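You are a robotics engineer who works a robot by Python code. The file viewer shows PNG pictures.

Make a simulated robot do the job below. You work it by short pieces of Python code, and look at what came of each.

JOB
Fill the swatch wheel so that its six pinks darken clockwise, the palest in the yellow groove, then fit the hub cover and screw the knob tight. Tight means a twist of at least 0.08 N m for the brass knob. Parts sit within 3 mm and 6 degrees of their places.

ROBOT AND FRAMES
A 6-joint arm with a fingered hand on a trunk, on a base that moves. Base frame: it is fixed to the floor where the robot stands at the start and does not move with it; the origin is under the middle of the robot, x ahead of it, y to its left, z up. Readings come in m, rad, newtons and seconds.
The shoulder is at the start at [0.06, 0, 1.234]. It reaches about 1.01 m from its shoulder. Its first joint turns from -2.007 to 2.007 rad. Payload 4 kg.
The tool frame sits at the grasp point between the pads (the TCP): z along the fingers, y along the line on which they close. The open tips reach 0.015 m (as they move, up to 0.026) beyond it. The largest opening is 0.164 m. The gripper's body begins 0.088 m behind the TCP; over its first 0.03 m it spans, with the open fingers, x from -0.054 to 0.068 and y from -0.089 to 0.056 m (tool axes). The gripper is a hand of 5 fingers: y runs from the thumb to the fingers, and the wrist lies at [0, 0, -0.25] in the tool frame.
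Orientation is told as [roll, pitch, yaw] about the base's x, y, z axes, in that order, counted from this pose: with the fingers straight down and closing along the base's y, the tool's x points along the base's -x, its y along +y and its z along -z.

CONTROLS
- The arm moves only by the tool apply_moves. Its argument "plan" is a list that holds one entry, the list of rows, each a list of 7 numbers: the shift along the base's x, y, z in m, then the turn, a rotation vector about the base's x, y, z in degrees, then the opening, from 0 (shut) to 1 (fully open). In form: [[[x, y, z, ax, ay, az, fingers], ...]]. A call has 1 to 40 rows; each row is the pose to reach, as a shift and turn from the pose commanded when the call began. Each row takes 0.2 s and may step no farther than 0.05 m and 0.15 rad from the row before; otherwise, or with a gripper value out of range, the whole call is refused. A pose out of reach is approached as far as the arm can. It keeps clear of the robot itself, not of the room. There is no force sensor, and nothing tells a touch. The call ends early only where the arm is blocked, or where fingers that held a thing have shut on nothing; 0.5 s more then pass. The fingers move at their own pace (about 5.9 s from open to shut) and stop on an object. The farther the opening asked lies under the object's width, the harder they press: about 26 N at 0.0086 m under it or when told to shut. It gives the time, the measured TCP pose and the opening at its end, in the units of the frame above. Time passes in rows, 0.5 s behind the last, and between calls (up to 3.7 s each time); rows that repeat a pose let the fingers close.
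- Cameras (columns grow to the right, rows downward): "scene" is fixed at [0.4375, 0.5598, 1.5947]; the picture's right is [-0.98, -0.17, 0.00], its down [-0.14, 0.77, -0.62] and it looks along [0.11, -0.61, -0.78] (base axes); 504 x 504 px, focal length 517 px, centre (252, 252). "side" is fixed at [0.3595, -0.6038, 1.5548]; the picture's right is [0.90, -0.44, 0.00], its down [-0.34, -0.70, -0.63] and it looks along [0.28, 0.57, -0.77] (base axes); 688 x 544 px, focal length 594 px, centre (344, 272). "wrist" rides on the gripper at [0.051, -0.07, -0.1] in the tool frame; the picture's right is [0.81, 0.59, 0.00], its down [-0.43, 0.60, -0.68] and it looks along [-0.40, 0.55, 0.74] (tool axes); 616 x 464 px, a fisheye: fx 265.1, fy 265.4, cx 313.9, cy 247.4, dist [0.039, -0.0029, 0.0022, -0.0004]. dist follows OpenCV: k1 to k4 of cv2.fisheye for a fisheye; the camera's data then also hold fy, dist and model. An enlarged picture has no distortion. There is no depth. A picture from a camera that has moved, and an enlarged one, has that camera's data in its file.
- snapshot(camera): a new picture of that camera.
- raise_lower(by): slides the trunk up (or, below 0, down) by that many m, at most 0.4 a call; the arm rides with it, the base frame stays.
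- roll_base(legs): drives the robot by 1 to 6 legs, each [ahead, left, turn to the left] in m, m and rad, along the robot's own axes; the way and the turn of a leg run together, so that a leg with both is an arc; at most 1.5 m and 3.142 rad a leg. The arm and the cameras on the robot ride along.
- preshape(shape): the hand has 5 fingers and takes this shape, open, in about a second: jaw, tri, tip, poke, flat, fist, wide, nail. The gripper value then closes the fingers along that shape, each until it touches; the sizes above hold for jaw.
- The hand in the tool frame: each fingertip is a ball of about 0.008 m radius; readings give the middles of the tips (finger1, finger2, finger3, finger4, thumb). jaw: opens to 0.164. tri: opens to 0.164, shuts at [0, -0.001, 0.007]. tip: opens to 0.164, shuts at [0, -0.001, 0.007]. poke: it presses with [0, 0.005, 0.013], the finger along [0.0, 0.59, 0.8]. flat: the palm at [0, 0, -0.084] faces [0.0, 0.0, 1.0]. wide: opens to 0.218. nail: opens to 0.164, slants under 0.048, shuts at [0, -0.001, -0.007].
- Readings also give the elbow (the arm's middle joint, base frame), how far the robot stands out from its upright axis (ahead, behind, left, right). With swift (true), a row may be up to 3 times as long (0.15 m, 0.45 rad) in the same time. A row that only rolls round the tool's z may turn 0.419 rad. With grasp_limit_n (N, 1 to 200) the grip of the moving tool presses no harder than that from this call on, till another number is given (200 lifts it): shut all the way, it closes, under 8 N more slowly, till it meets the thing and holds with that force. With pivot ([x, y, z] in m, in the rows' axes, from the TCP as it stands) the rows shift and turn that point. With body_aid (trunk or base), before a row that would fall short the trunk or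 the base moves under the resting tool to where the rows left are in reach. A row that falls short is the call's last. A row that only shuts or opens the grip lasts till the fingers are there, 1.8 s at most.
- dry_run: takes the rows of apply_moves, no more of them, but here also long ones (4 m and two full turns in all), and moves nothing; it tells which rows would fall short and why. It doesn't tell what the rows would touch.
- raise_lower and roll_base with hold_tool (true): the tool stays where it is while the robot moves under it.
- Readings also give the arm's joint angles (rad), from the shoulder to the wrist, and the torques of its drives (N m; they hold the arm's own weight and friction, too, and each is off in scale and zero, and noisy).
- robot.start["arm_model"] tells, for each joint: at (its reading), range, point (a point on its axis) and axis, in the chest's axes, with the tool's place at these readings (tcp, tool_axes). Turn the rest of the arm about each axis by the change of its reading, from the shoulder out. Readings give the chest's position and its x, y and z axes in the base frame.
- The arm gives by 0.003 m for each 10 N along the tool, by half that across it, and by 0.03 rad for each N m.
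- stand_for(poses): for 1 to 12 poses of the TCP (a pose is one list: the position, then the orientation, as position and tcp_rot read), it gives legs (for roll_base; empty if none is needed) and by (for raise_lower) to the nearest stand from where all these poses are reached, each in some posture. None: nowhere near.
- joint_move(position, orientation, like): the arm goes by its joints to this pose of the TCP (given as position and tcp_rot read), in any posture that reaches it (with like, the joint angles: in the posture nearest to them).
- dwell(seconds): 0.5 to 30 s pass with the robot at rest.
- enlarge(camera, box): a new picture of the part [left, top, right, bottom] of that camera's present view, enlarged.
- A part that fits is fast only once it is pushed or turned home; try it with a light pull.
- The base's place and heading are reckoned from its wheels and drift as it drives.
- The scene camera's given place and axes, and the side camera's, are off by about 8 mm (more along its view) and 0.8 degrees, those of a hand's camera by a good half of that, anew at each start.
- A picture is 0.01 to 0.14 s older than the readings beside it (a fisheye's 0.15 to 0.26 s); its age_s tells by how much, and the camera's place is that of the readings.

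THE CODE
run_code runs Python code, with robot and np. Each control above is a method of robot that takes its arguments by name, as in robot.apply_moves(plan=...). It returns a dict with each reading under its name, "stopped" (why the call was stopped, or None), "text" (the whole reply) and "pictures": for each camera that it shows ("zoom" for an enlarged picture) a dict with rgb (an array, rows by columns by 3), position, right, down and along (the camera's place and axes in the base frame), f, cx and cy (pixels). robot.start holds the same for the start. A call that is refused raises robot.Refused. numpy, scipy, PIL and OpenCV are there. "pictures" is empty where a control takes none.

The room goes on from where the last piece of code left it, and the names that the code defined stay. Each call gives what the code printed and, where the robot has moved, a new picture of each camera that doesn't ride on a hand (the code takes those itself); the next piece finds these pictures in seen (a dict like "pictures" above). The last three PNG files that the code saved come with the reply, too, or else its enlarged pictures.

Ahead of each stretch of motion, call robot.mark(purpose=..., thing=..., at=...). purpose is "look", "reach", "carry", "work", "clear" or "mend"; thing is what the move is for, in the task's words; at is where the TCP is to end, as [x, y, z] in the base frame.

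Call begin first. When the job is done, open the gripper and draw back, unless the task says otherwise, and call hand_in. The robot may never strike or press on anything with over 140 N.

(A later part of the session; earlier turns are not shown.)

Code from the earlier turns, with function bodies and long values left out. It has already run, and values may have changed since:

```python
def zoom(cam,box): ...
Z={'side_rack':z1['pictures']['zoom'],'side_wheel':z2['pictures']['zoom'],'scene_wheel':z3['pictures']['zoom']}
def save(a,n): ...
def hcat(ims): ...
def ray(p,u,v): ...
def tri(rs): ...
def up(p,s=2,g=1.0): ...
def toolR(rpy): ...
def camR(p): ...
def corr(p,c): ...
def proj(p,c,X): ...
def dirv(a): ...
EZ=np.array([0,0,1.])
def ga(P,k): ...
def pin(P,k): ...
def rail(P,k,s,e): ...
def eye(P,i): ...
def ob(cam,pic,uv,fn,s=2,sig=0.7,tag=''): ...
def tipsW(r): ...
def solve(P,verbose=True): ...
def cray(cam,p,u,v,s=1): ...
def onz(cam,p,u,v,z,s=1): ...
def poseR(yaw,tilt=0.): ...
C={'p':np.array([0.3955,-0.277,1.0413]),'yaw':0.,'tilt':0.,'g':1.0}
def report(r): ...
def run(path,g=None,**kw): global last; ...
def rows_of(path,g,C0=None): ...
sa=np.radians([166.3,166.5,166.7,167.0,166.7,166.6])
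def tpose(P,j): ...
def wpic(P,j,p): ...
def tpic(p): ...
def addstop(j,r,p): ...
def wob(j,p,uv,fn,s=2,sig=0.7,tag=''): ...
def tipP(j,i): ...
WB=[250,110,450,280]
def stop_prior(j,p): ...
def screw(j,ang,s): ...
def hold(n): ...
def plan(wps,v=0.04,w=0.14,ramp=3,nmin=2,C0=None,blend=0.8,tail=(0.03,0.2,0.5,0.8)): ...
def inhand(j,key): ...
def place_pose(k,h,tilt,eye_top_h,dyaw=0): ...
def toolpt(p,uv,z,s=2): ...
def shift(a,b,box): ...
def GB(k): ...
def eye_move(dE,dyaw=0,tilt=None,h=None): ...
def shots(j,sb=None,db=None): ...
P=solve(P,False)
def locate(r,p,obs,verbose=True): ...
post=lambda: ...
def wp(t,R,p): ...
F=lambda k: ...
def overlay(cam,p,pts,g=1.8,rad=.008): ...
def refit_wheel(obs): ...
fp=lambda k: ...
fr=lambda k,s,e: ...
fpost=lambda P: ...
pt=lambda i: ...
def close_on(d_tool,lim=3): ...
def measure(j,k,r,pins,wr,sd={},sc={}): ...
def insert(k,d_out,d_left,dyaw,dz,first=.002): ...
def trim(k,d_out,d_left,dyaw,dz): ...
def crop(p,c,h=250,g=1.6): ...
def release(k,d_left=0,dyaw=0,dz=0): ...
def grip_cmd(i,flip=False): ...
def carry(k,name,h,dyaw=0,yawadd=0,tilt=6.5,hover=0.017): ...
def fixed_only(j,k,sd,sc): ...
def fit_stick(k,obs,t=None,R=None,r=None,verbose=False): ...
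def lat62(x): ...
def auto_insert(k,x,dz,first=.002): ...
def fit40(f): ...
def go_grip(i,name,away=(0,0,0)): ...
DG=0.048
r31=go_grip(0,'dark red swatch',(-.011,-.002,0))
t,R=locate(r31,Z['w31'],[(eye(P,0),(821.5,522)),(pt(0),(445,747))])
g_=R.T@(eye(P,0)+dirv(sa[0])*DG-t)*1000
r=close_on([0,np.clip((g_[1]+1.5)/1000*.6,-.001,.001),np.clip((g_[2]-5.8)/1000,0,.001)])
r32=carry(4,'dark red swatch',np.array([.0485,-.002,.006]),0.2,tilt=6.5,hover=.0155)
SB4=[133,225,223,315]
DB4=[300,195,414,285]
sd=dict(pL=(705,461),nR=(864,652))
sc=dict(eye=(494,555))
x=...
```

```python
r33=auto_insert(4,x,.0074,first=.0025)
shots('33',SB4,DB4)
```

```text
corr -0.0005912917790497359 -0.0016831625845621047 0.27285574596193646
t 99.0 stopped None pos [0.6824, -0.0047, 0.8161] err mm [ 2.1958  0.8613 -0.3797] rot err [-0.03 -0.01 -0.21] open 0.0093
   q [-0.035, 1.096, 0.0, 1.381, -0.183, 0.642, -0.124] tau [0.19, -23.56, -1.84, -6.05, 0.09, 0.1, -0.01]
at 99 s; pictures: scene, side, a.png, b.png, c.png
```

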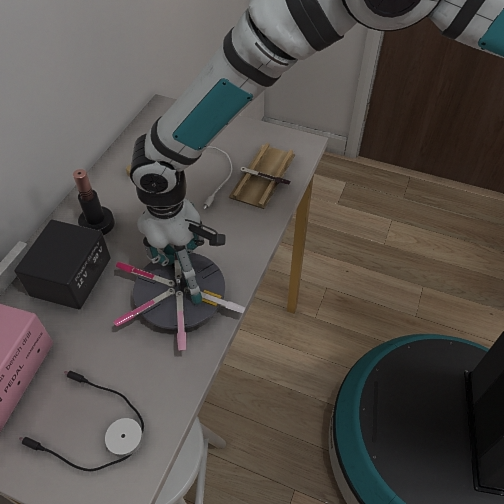

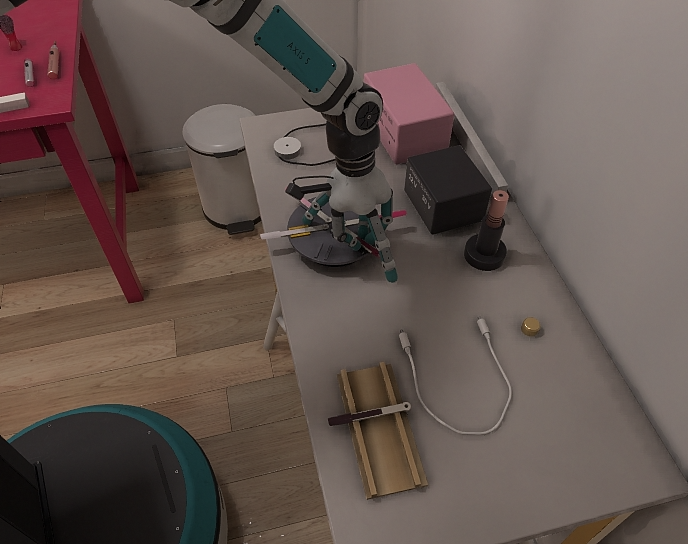

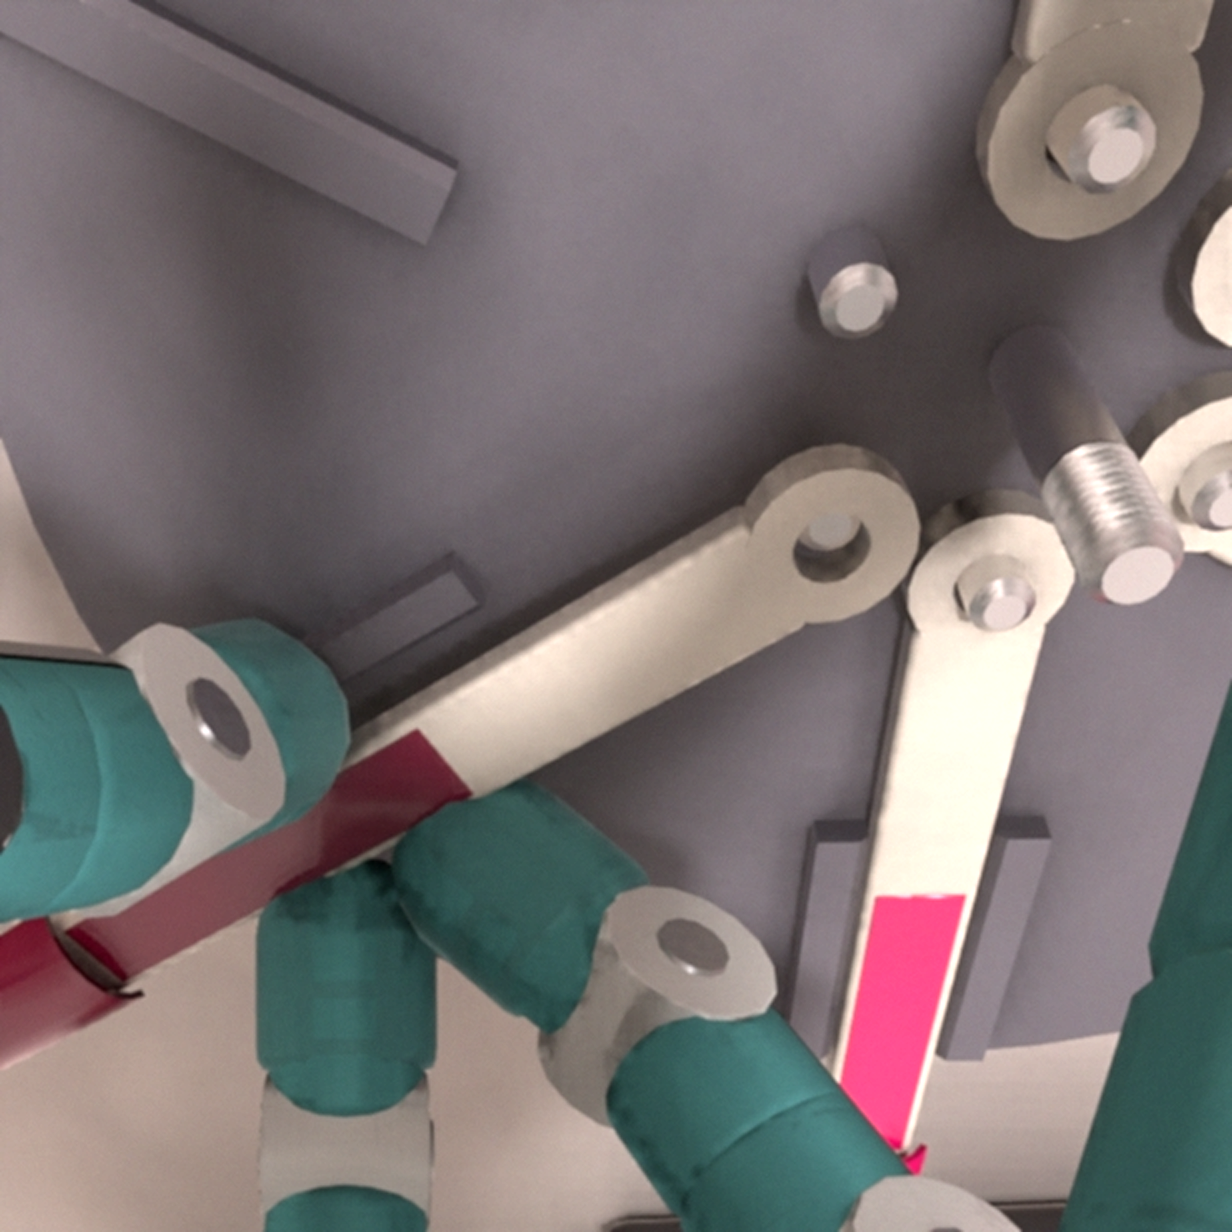

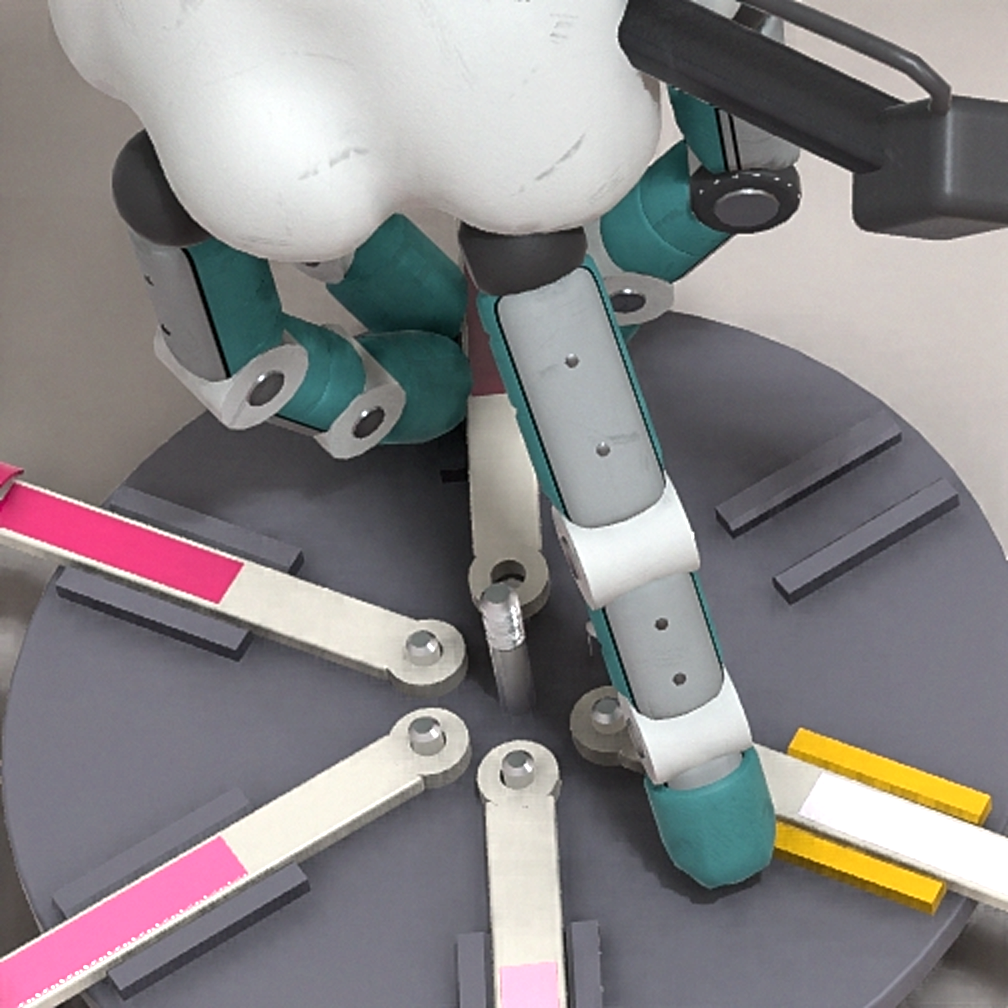

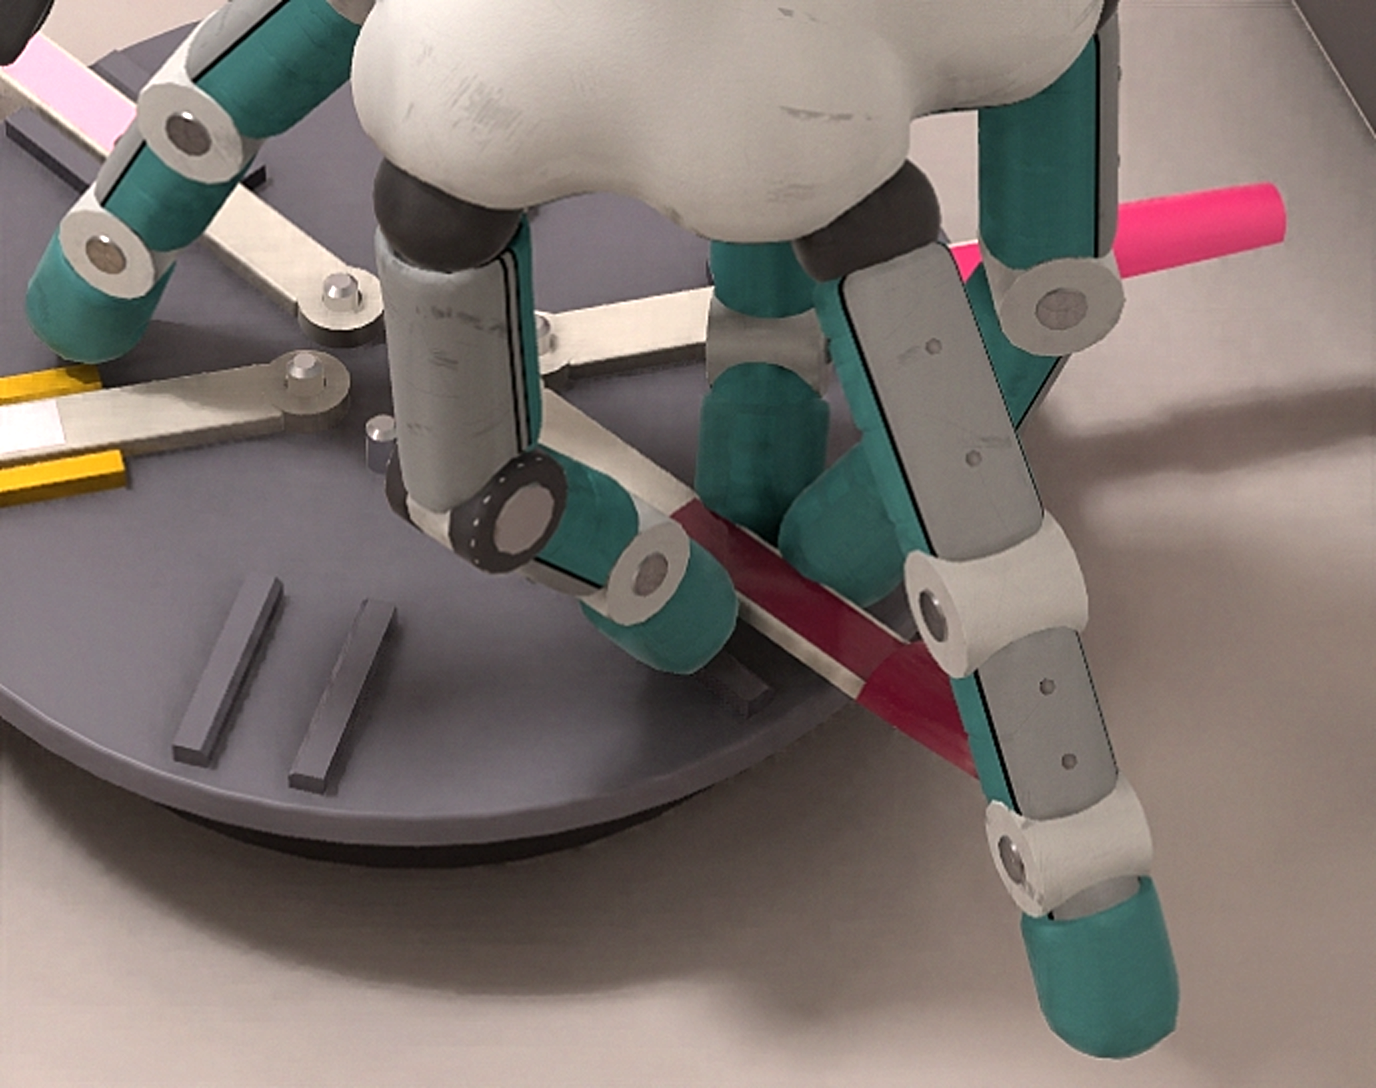

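```python
sd=dict(pL=(696,498),nR=(856,703));sc=dict(eye=(508,575))
x,H=measure('33',4,r33,{5:(860,309),0:(1116,158),3:(1006,610),4:(830,527),'post':(1138,574)},dict(eye=(832,547),pR=(418,729),pL=(471,794),nL=(144,995)),sd,sc)
```

```text
locate res 1.0 true-cmd [0.8289 1.5467 0.4883] true-read [-1.3669  0.6853  0.868 ]
res 1.6 eye (out,left,up) mm [ 0.43 -0.05 11.14] +- [0.18 0.18 0.29] roll,pitch,yaw [-0.32 -2.75  0.27] at62 [62.45  0.24 12.12] lag [ 0.01 -0.31  0.48]
in hand [47.8484 -2.3496  3.003 ] [-0.0473 -2.3078  6.1654]
tips [[-52.9, -31.1, 10.0], [40.2, 12.6, 12.5], [54.7, 12.6, 13.5], [148.8, -29.1, 32.9], [47.8, -11.4, 12.9]]
at 99 s; pictures: none, as the robot has not moved
```

```python
r34=trim(4,-.0006,0,-0.15,.0004)
shots('34',SB4,DB4)
```

```text
t 99.9 stopped None pos [0.6806, -0.0044, 0.8174] err mm [0.6892 0.6314 1.3203] rot err [-0.14 -0.04 -0.12] open 0.0094
   q [-0.037, 1.094, 0.0, 1.384, -0.185, 0.641, -0.12] tau [-0.84, -22.66, -2.0, -6.0, 0.19, 0.27, 0.08]
at 100 s; pictures: scene, side, a.png, b.png, c.png
```

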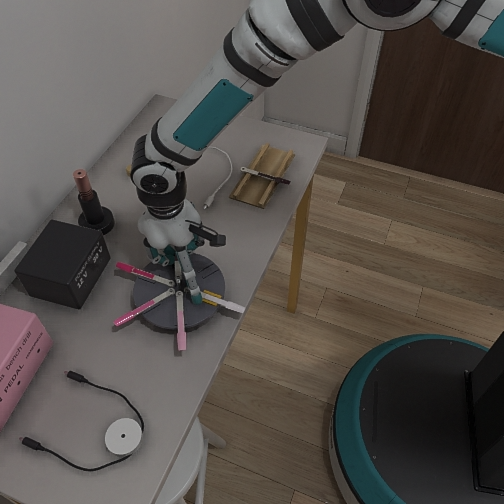

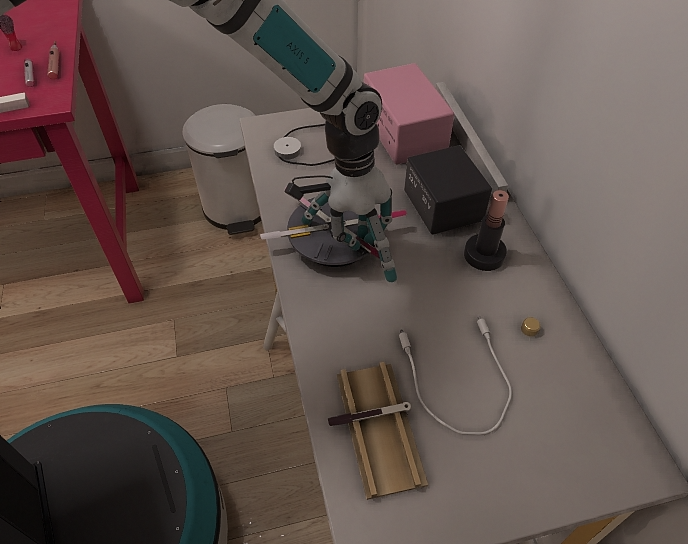

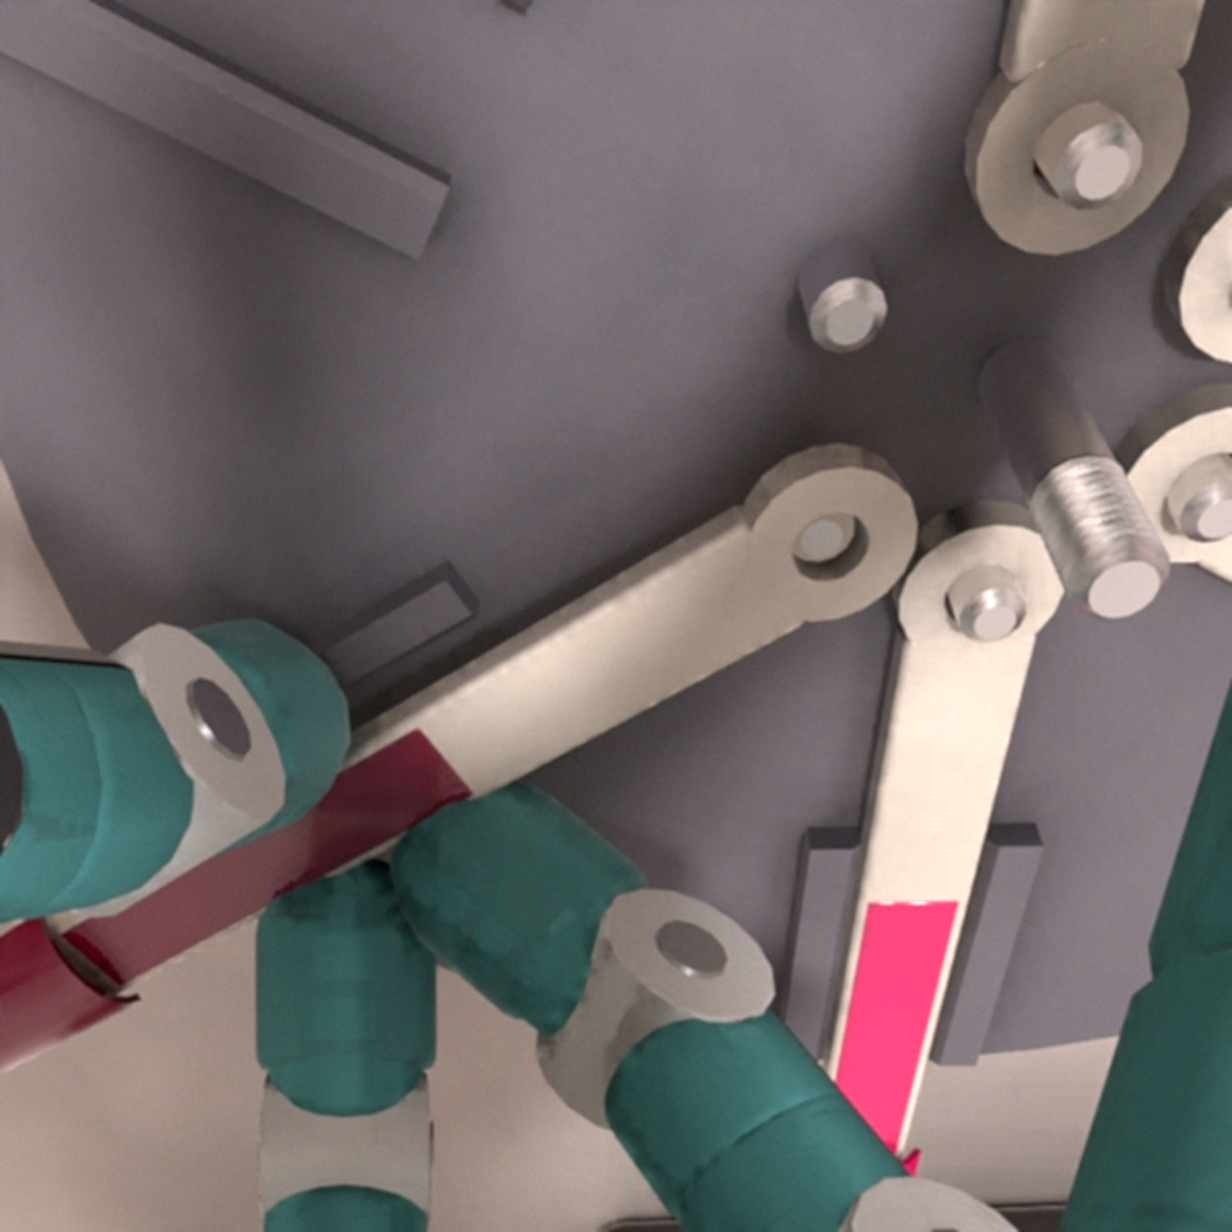

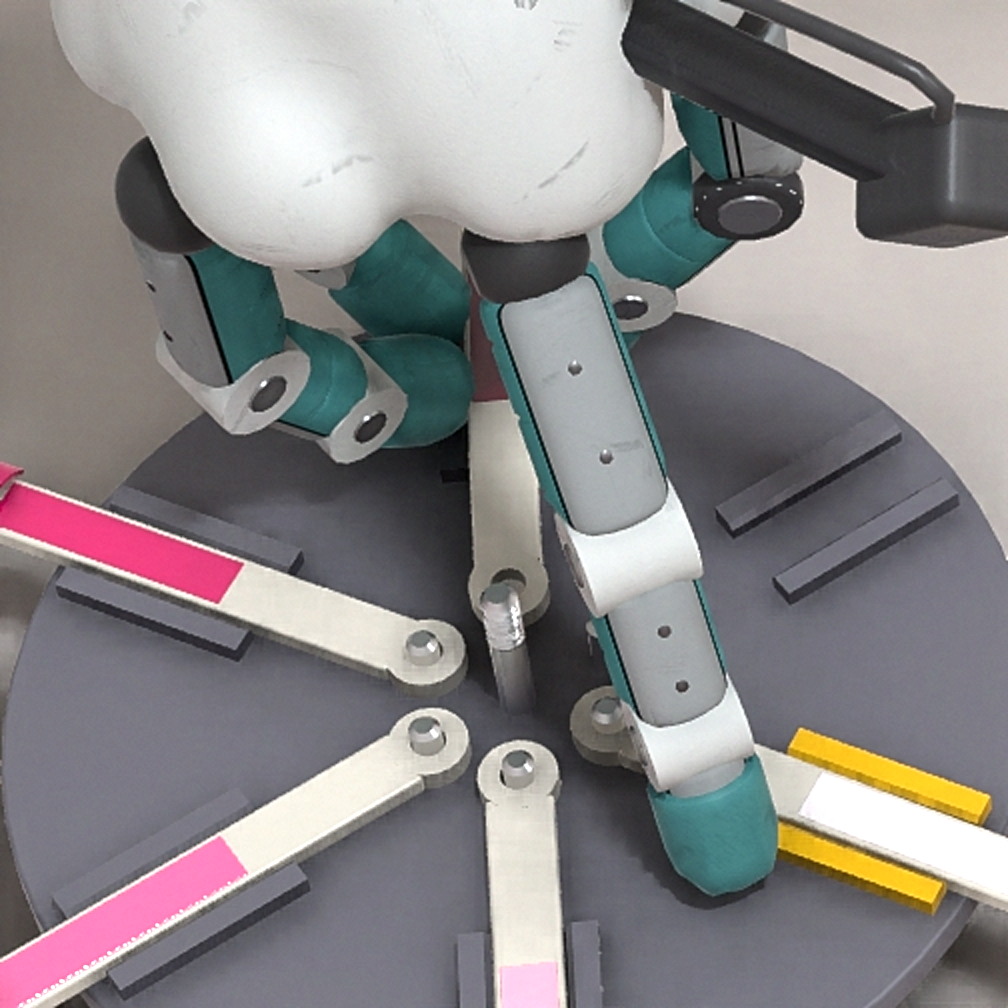

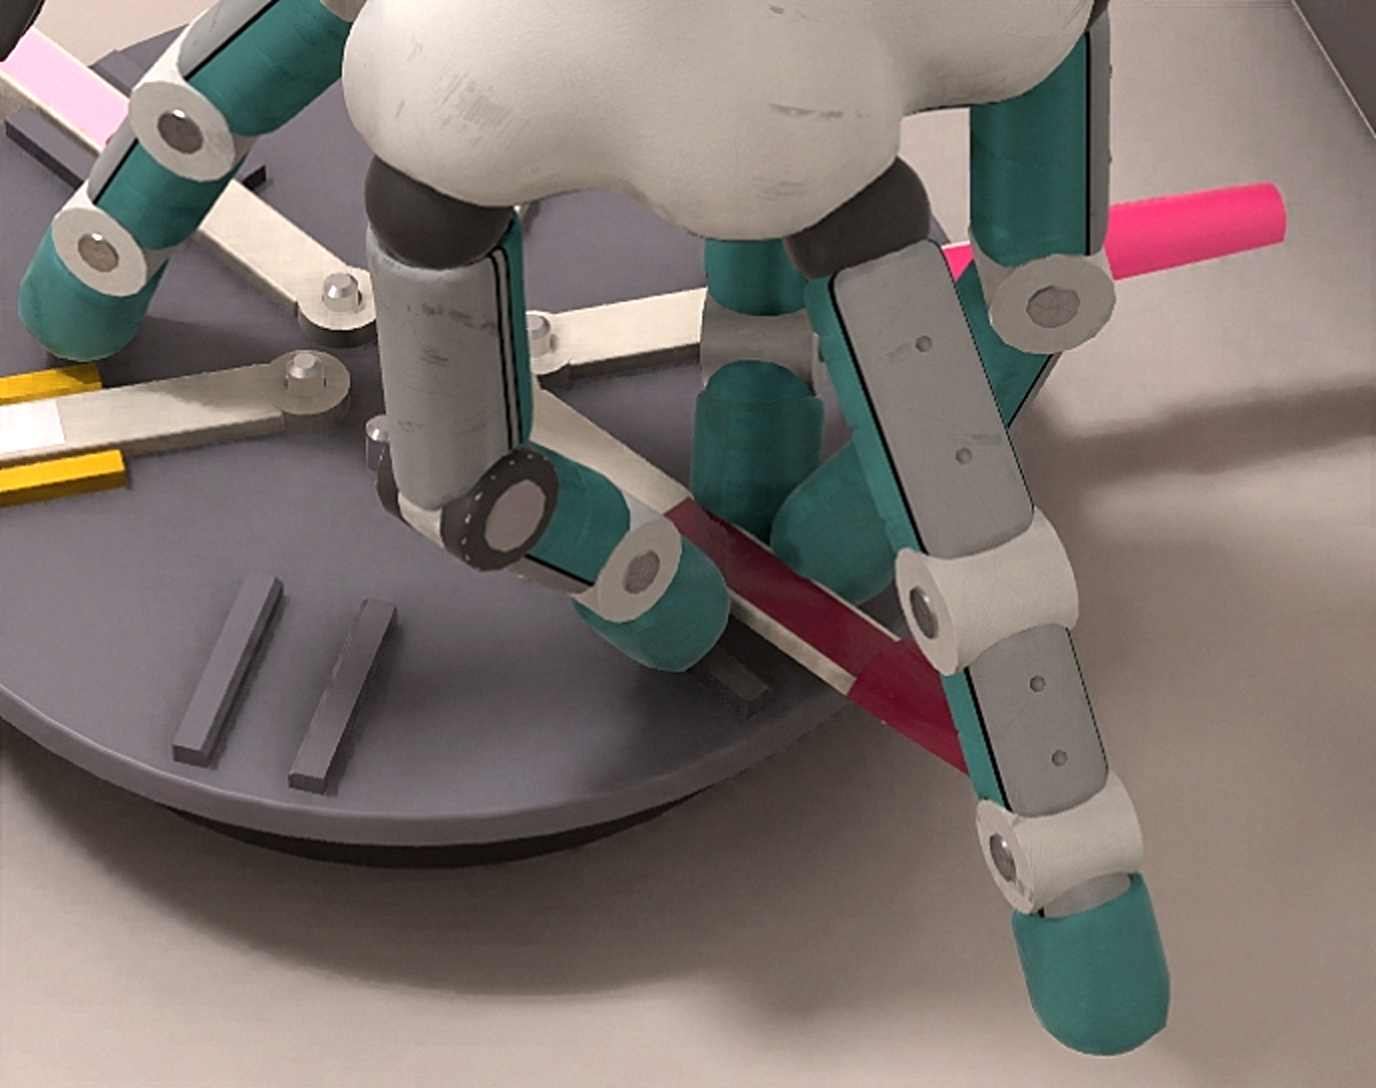

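```python
sd=dict(pL=(690,497),nR=(847,697));sc=dict(eye=(509,583))
x,H=measure('34',4,r34,{5:(850,323),0:(1103,174),3:(996,619),4:(822,539),'post':(1125,589)},dict(eye=(830.5,546),pR=(418,729),pL=(471,794),nL=(138,998)),sd,sc)
dy=-np.degrees(lat62(x)/.062);print(dy);assert abs(dy)<1.0 and abs(x[0])<.0009
r35=release(4,0,dy*0.8 if abs(dy)>.3 else 0)
shots('35',SB4,DB4)
```

```text
locate res 1.1 true-cmd [0.2685 1.7473 0.9697] true-read [-0.4207  1.1159 -0.3505]
res 1.7 eye (out,left,up) mm [-0.4  -0.   10.13] +- [0.19 0.18 0.3 ] roll,pitch,yaw [-1.12 -4.15 -0.42] at62 [61.58 -0.45 12.63] lag [ 0.07 -0.44  0.49]
in hand [47.7878 -1.8819  4.0224] [-0.1656 -2.3448  6.0859]
tips [[-53.9, -31.5, 9.9], [40.8, 11.7, 11.9], [55.1, 11.6, 13.7], [147.7, -29.7, 33.1], [46.8, -11.9, 12.9]]
0.4164143685340512
t 101.3 stopped None pos [0.6813, -0.0039, 0.8165] err mm [1.132  1.0379 0.4203] rot err [-0.19  0.12  0.1 ] open 0.0168
   q [-0.037, 1.096, 0.0, 1.382, -0.185, 0.641, -0.127] tau [-0.27, -23.91, -1.88, -6.46, 0.11, -0.01, 0.01]
at 101 s; pictures: scene, side, a.png, b.png, c.png
```

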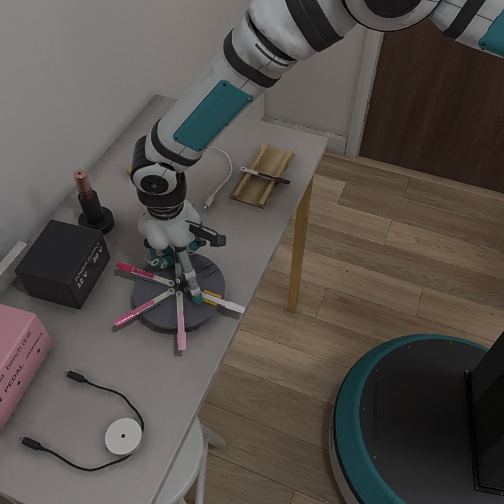

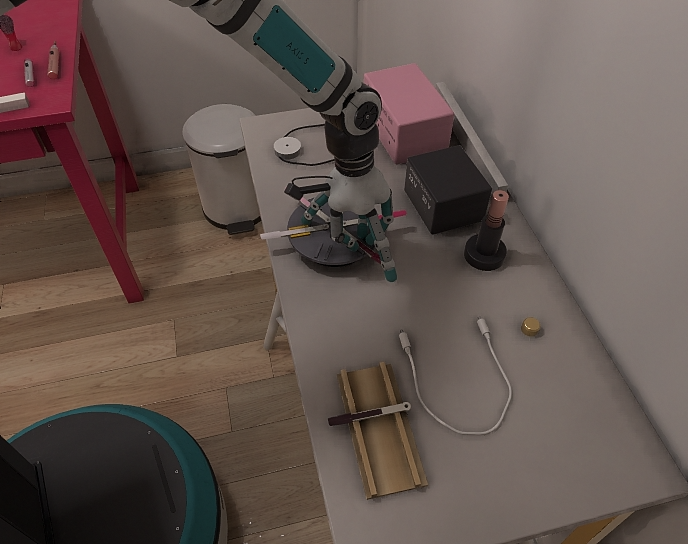

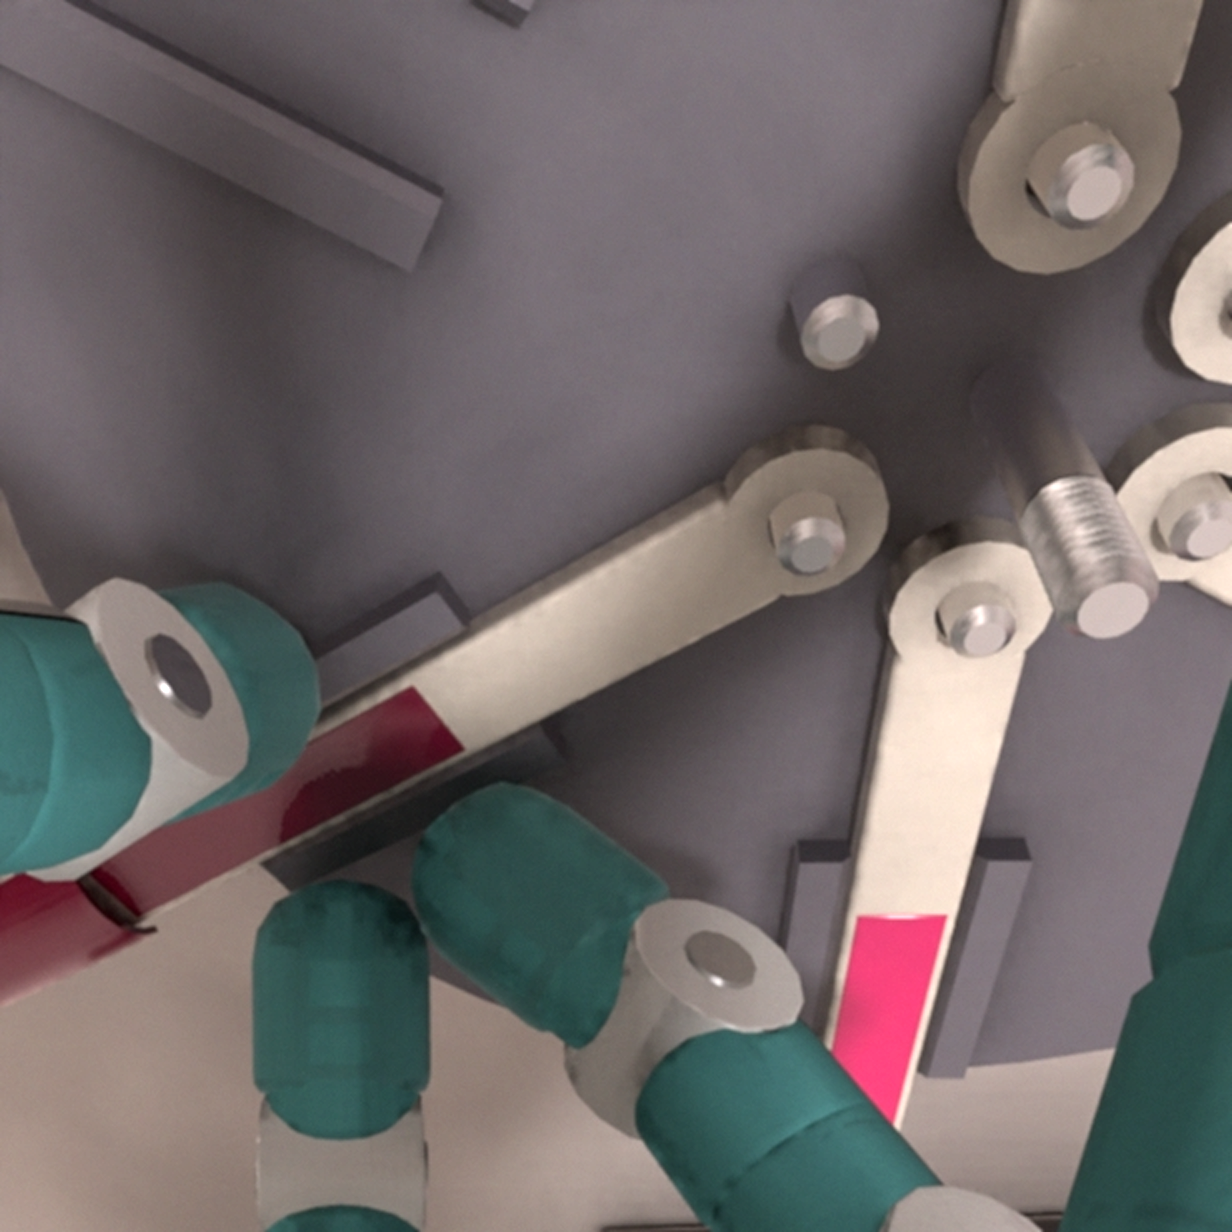

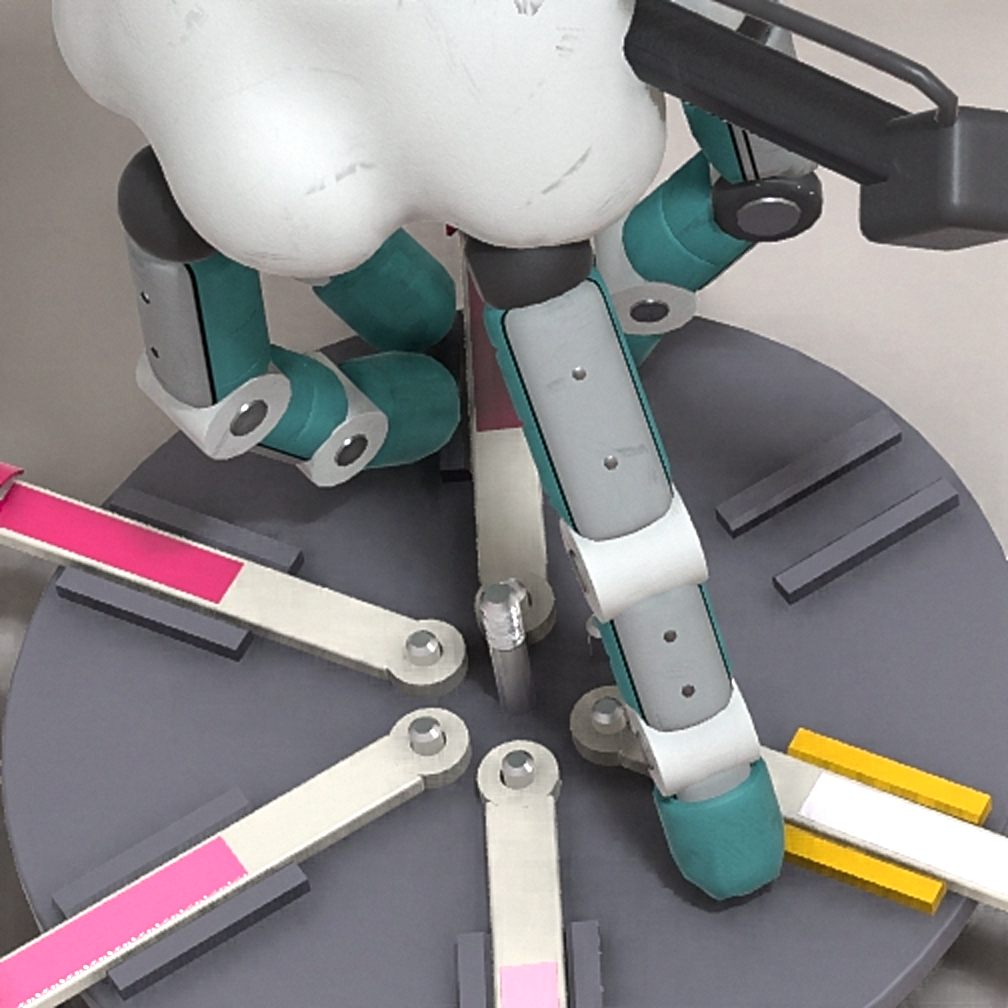

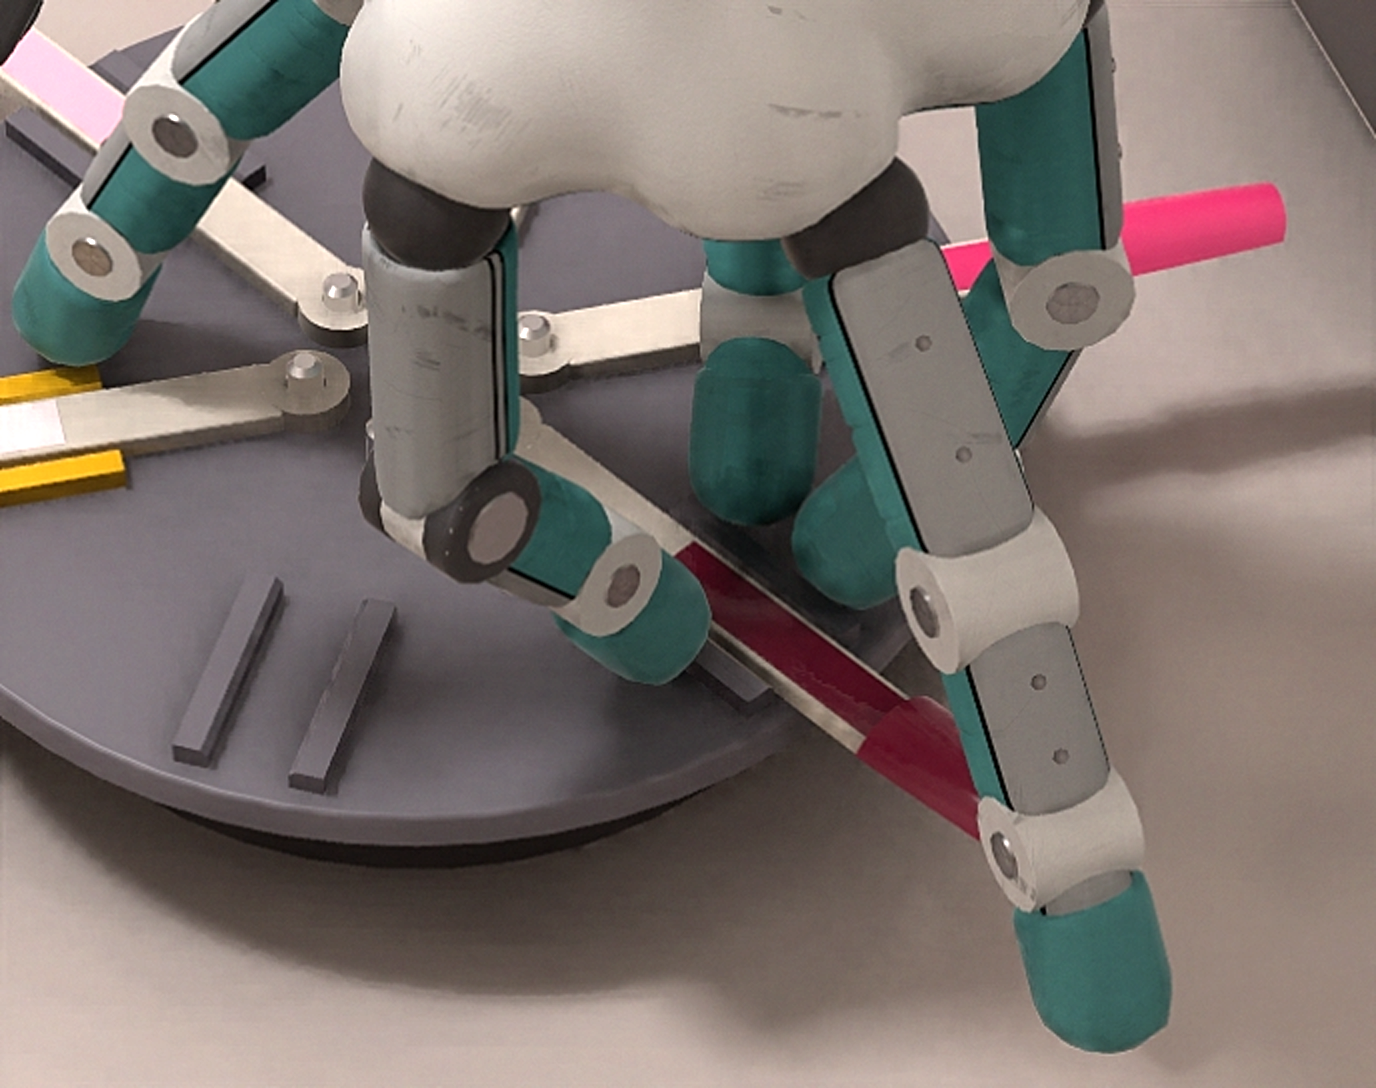

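```python
x,_=measure('35',4,r35,{5:(841,341),0:(1094,194),3:(984,635),4:(812,555),'post':(1112,610)},dict(pR=(413,686),pL=(466,749),nL=(158,930)),dict(pL=(695,541),nR=(856,756)))
assert abs(x[2]-.004)<.0012 and abs(x[4])<.03
r36=go_grip(2,'darkest swatch');print(r36['fingertips'])
Z['w36']=zoom('wrist',WB);save(up(Z['w36'],2,1.3),'a.png')
```

```text
locate res 1.5 true-cmd [-0.0699  2.7821 -0.0515] true-read [-1.202   1.7442 -0.4718]
res 1.2 eye (out,left,up) mm [0.22 0.01 4.17] +- [0.3  0.46 0.7 ] roll,pitch,yaw [-1.14  0.87  0.68] at62 [62.18  0.7   1.22] lag [ 0.24  0.06 -0.07]
in hand [46.5518 -1.1635  9.6998] [-1.0383 -1.2055 15.9593]
tips [[-54.9, -32.7, 9.5], [35.2, 14.9, 12.1], [56.0, 14.5, 13.2], [146.7, -28.9, 32.7], [45.9, -14.4, 12.2]]
26
t 107.4 stopped None pos [0.5601, -0.2831, 0.7854] err mm [ 1.3594 -0.0319 -1.4161] rot err [0.03 0.11 0.03] open 0.0165
   q [0.515, 1.087, 0.0, 1.511, 0.0, 0.541, 1.286] tau [-0.09, -24.12, -1.89, -5.59, 0.04, -0.05, 0.08]
[[0.1135, -0.0368, -0.0107], [0.0102, 0.0135, 0.0076], [-0.0101, 0.0126, 0.0071], [-0.1129, -0.0366, -0.0101], [0.0, -0.0174, 0.0065]]
at 107 s; pictures: scene, side, a.png
```

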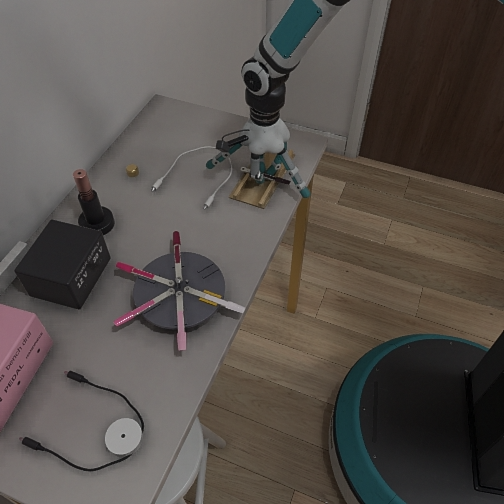

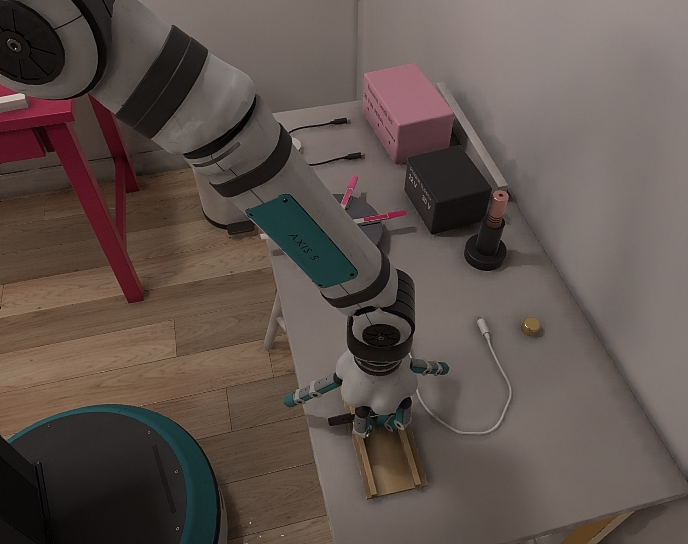

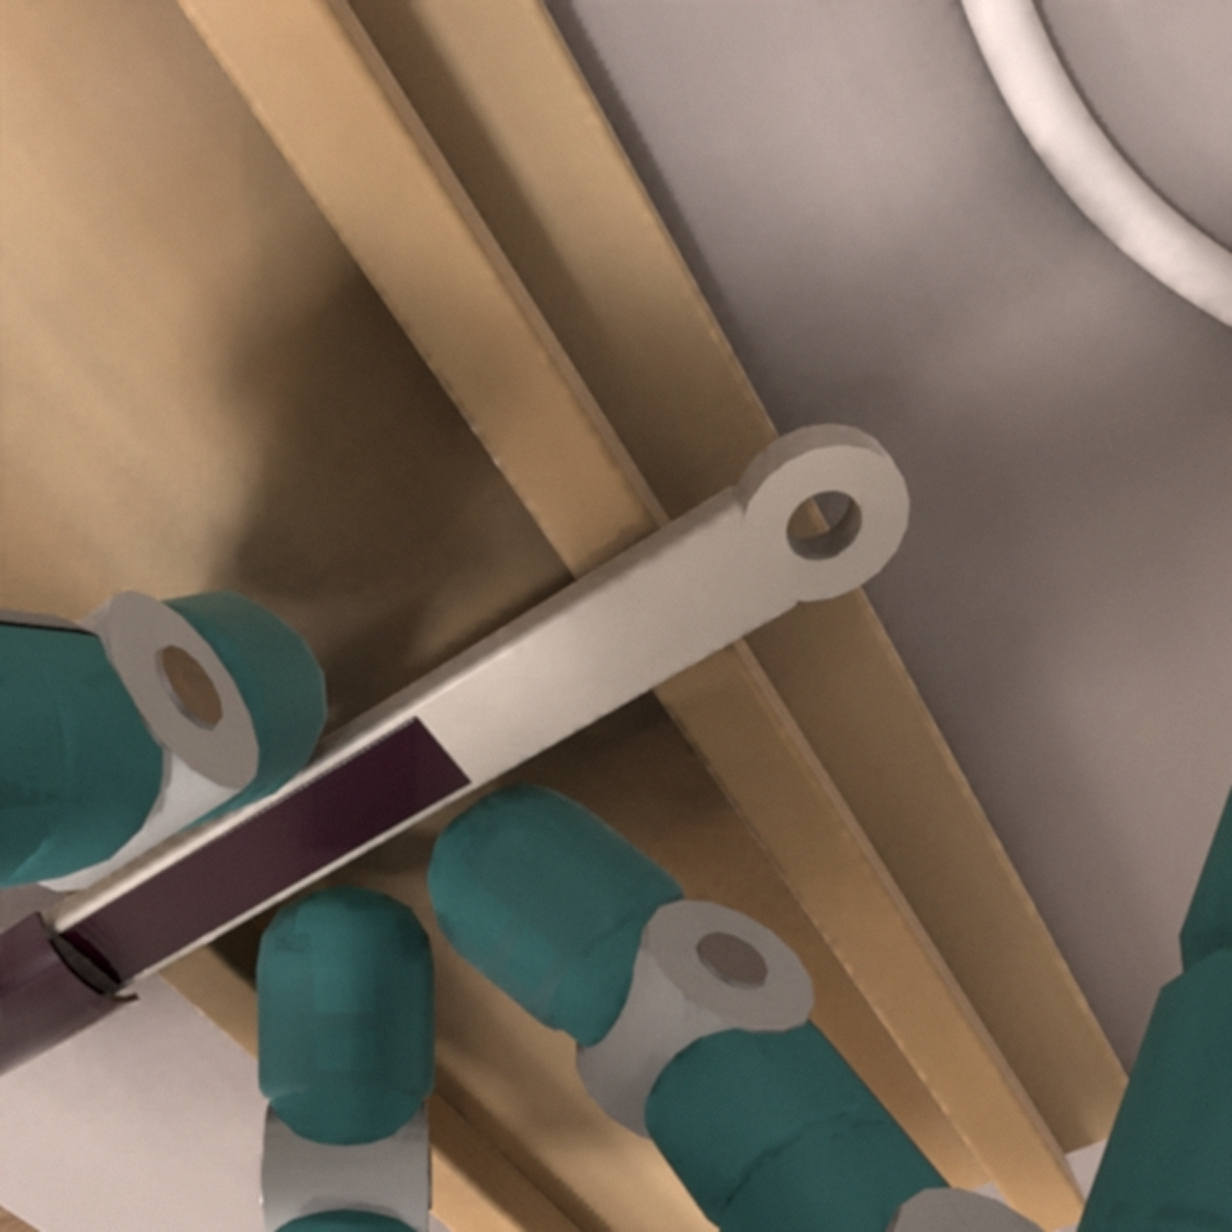

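```python
t,R=locate(r36,Z['w36'],[(eye(P,2),(824,525)),(pt(2),(444,749))])
g_=R.T@(eye(P,2)+dirv(sa[2])*DG-t)*1000;print('eye',R.T@(eye(P,2)-t)*1000,'grip',g_)
r=close_on([0,np.clip((g_[1]+1.5)/1000*.5,-.001,.001),np.clip((g_[2]-6.2)/1000,0,.001)])
assert 0.007<r['opening']<0.0118
OFF=np.array([0.0003,0.0016,0.0])
r37=carry(5,'darkest swatch',np.array([.048,-.002,.0055]),0.2,tilt=6.5,hover=.0155);print(r37['fingertips'])
SB5=[150,225,240,315];DB5=[275,195,389,285]
shots('37',SB5,DB5)
```

```text
locate res 0.8 true-cmd [ 0.1357 -1.2496 -0.8101] true-read [-1.2237 -1.2177  0.606 ]
eye [48.2502 -3.0623  5.5808] grip [ 0.2503 -3.0482  5.6867]
t 108.7 stopped None pos [0.5601, -0.283, 0.7854] err mm [ 1.1814 -0.6853 -1.4161] rot err [0.03 0.11 0.03] open 0.008
   q [0.515, 1.087, 0.0, 1.511, 0.0, 0.543, 1.286] tau [-0.01, -23.77, -1.84, -5.82, 0.12, 0.05, 0.08]
[[0.1066, -0.0349, -0.0049], [0.0087, 0.0105, 0.0073], [-0.0067, 0.0104, 0.0085], [-0.1046, -0.0334, -0.004], [0.0007, -0.0131, 0.007]]
19 [0.6177 0.007  0.8233] -132.59700118019128
every row is in reach
t 113.6 stopped None pos [0.6182, 0.0068, 0.8238] err mm [ 0.5498 -0.1822  0.4737] rot err [ 0.17  0.31 -0.25] open 0.0081
   q [-0.047, 1.012, 0.0, 1.539, -0.124, 0.675, 0.895] tau [0.07, -22.89, -1.96, -6.24, 0.13, 0.22, 0.01]
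[[0.1021, -0.033, -0.0019], [0.0087, 0.0105, 0.0073], [-0.0064, 0.0096, 0.0068], [-0.1013, -0.0334, -0.0015], [0.0007, -0.0131, 0.007]]
at 114 s; pictures: scene, side, a.png, b.png, c.png
```

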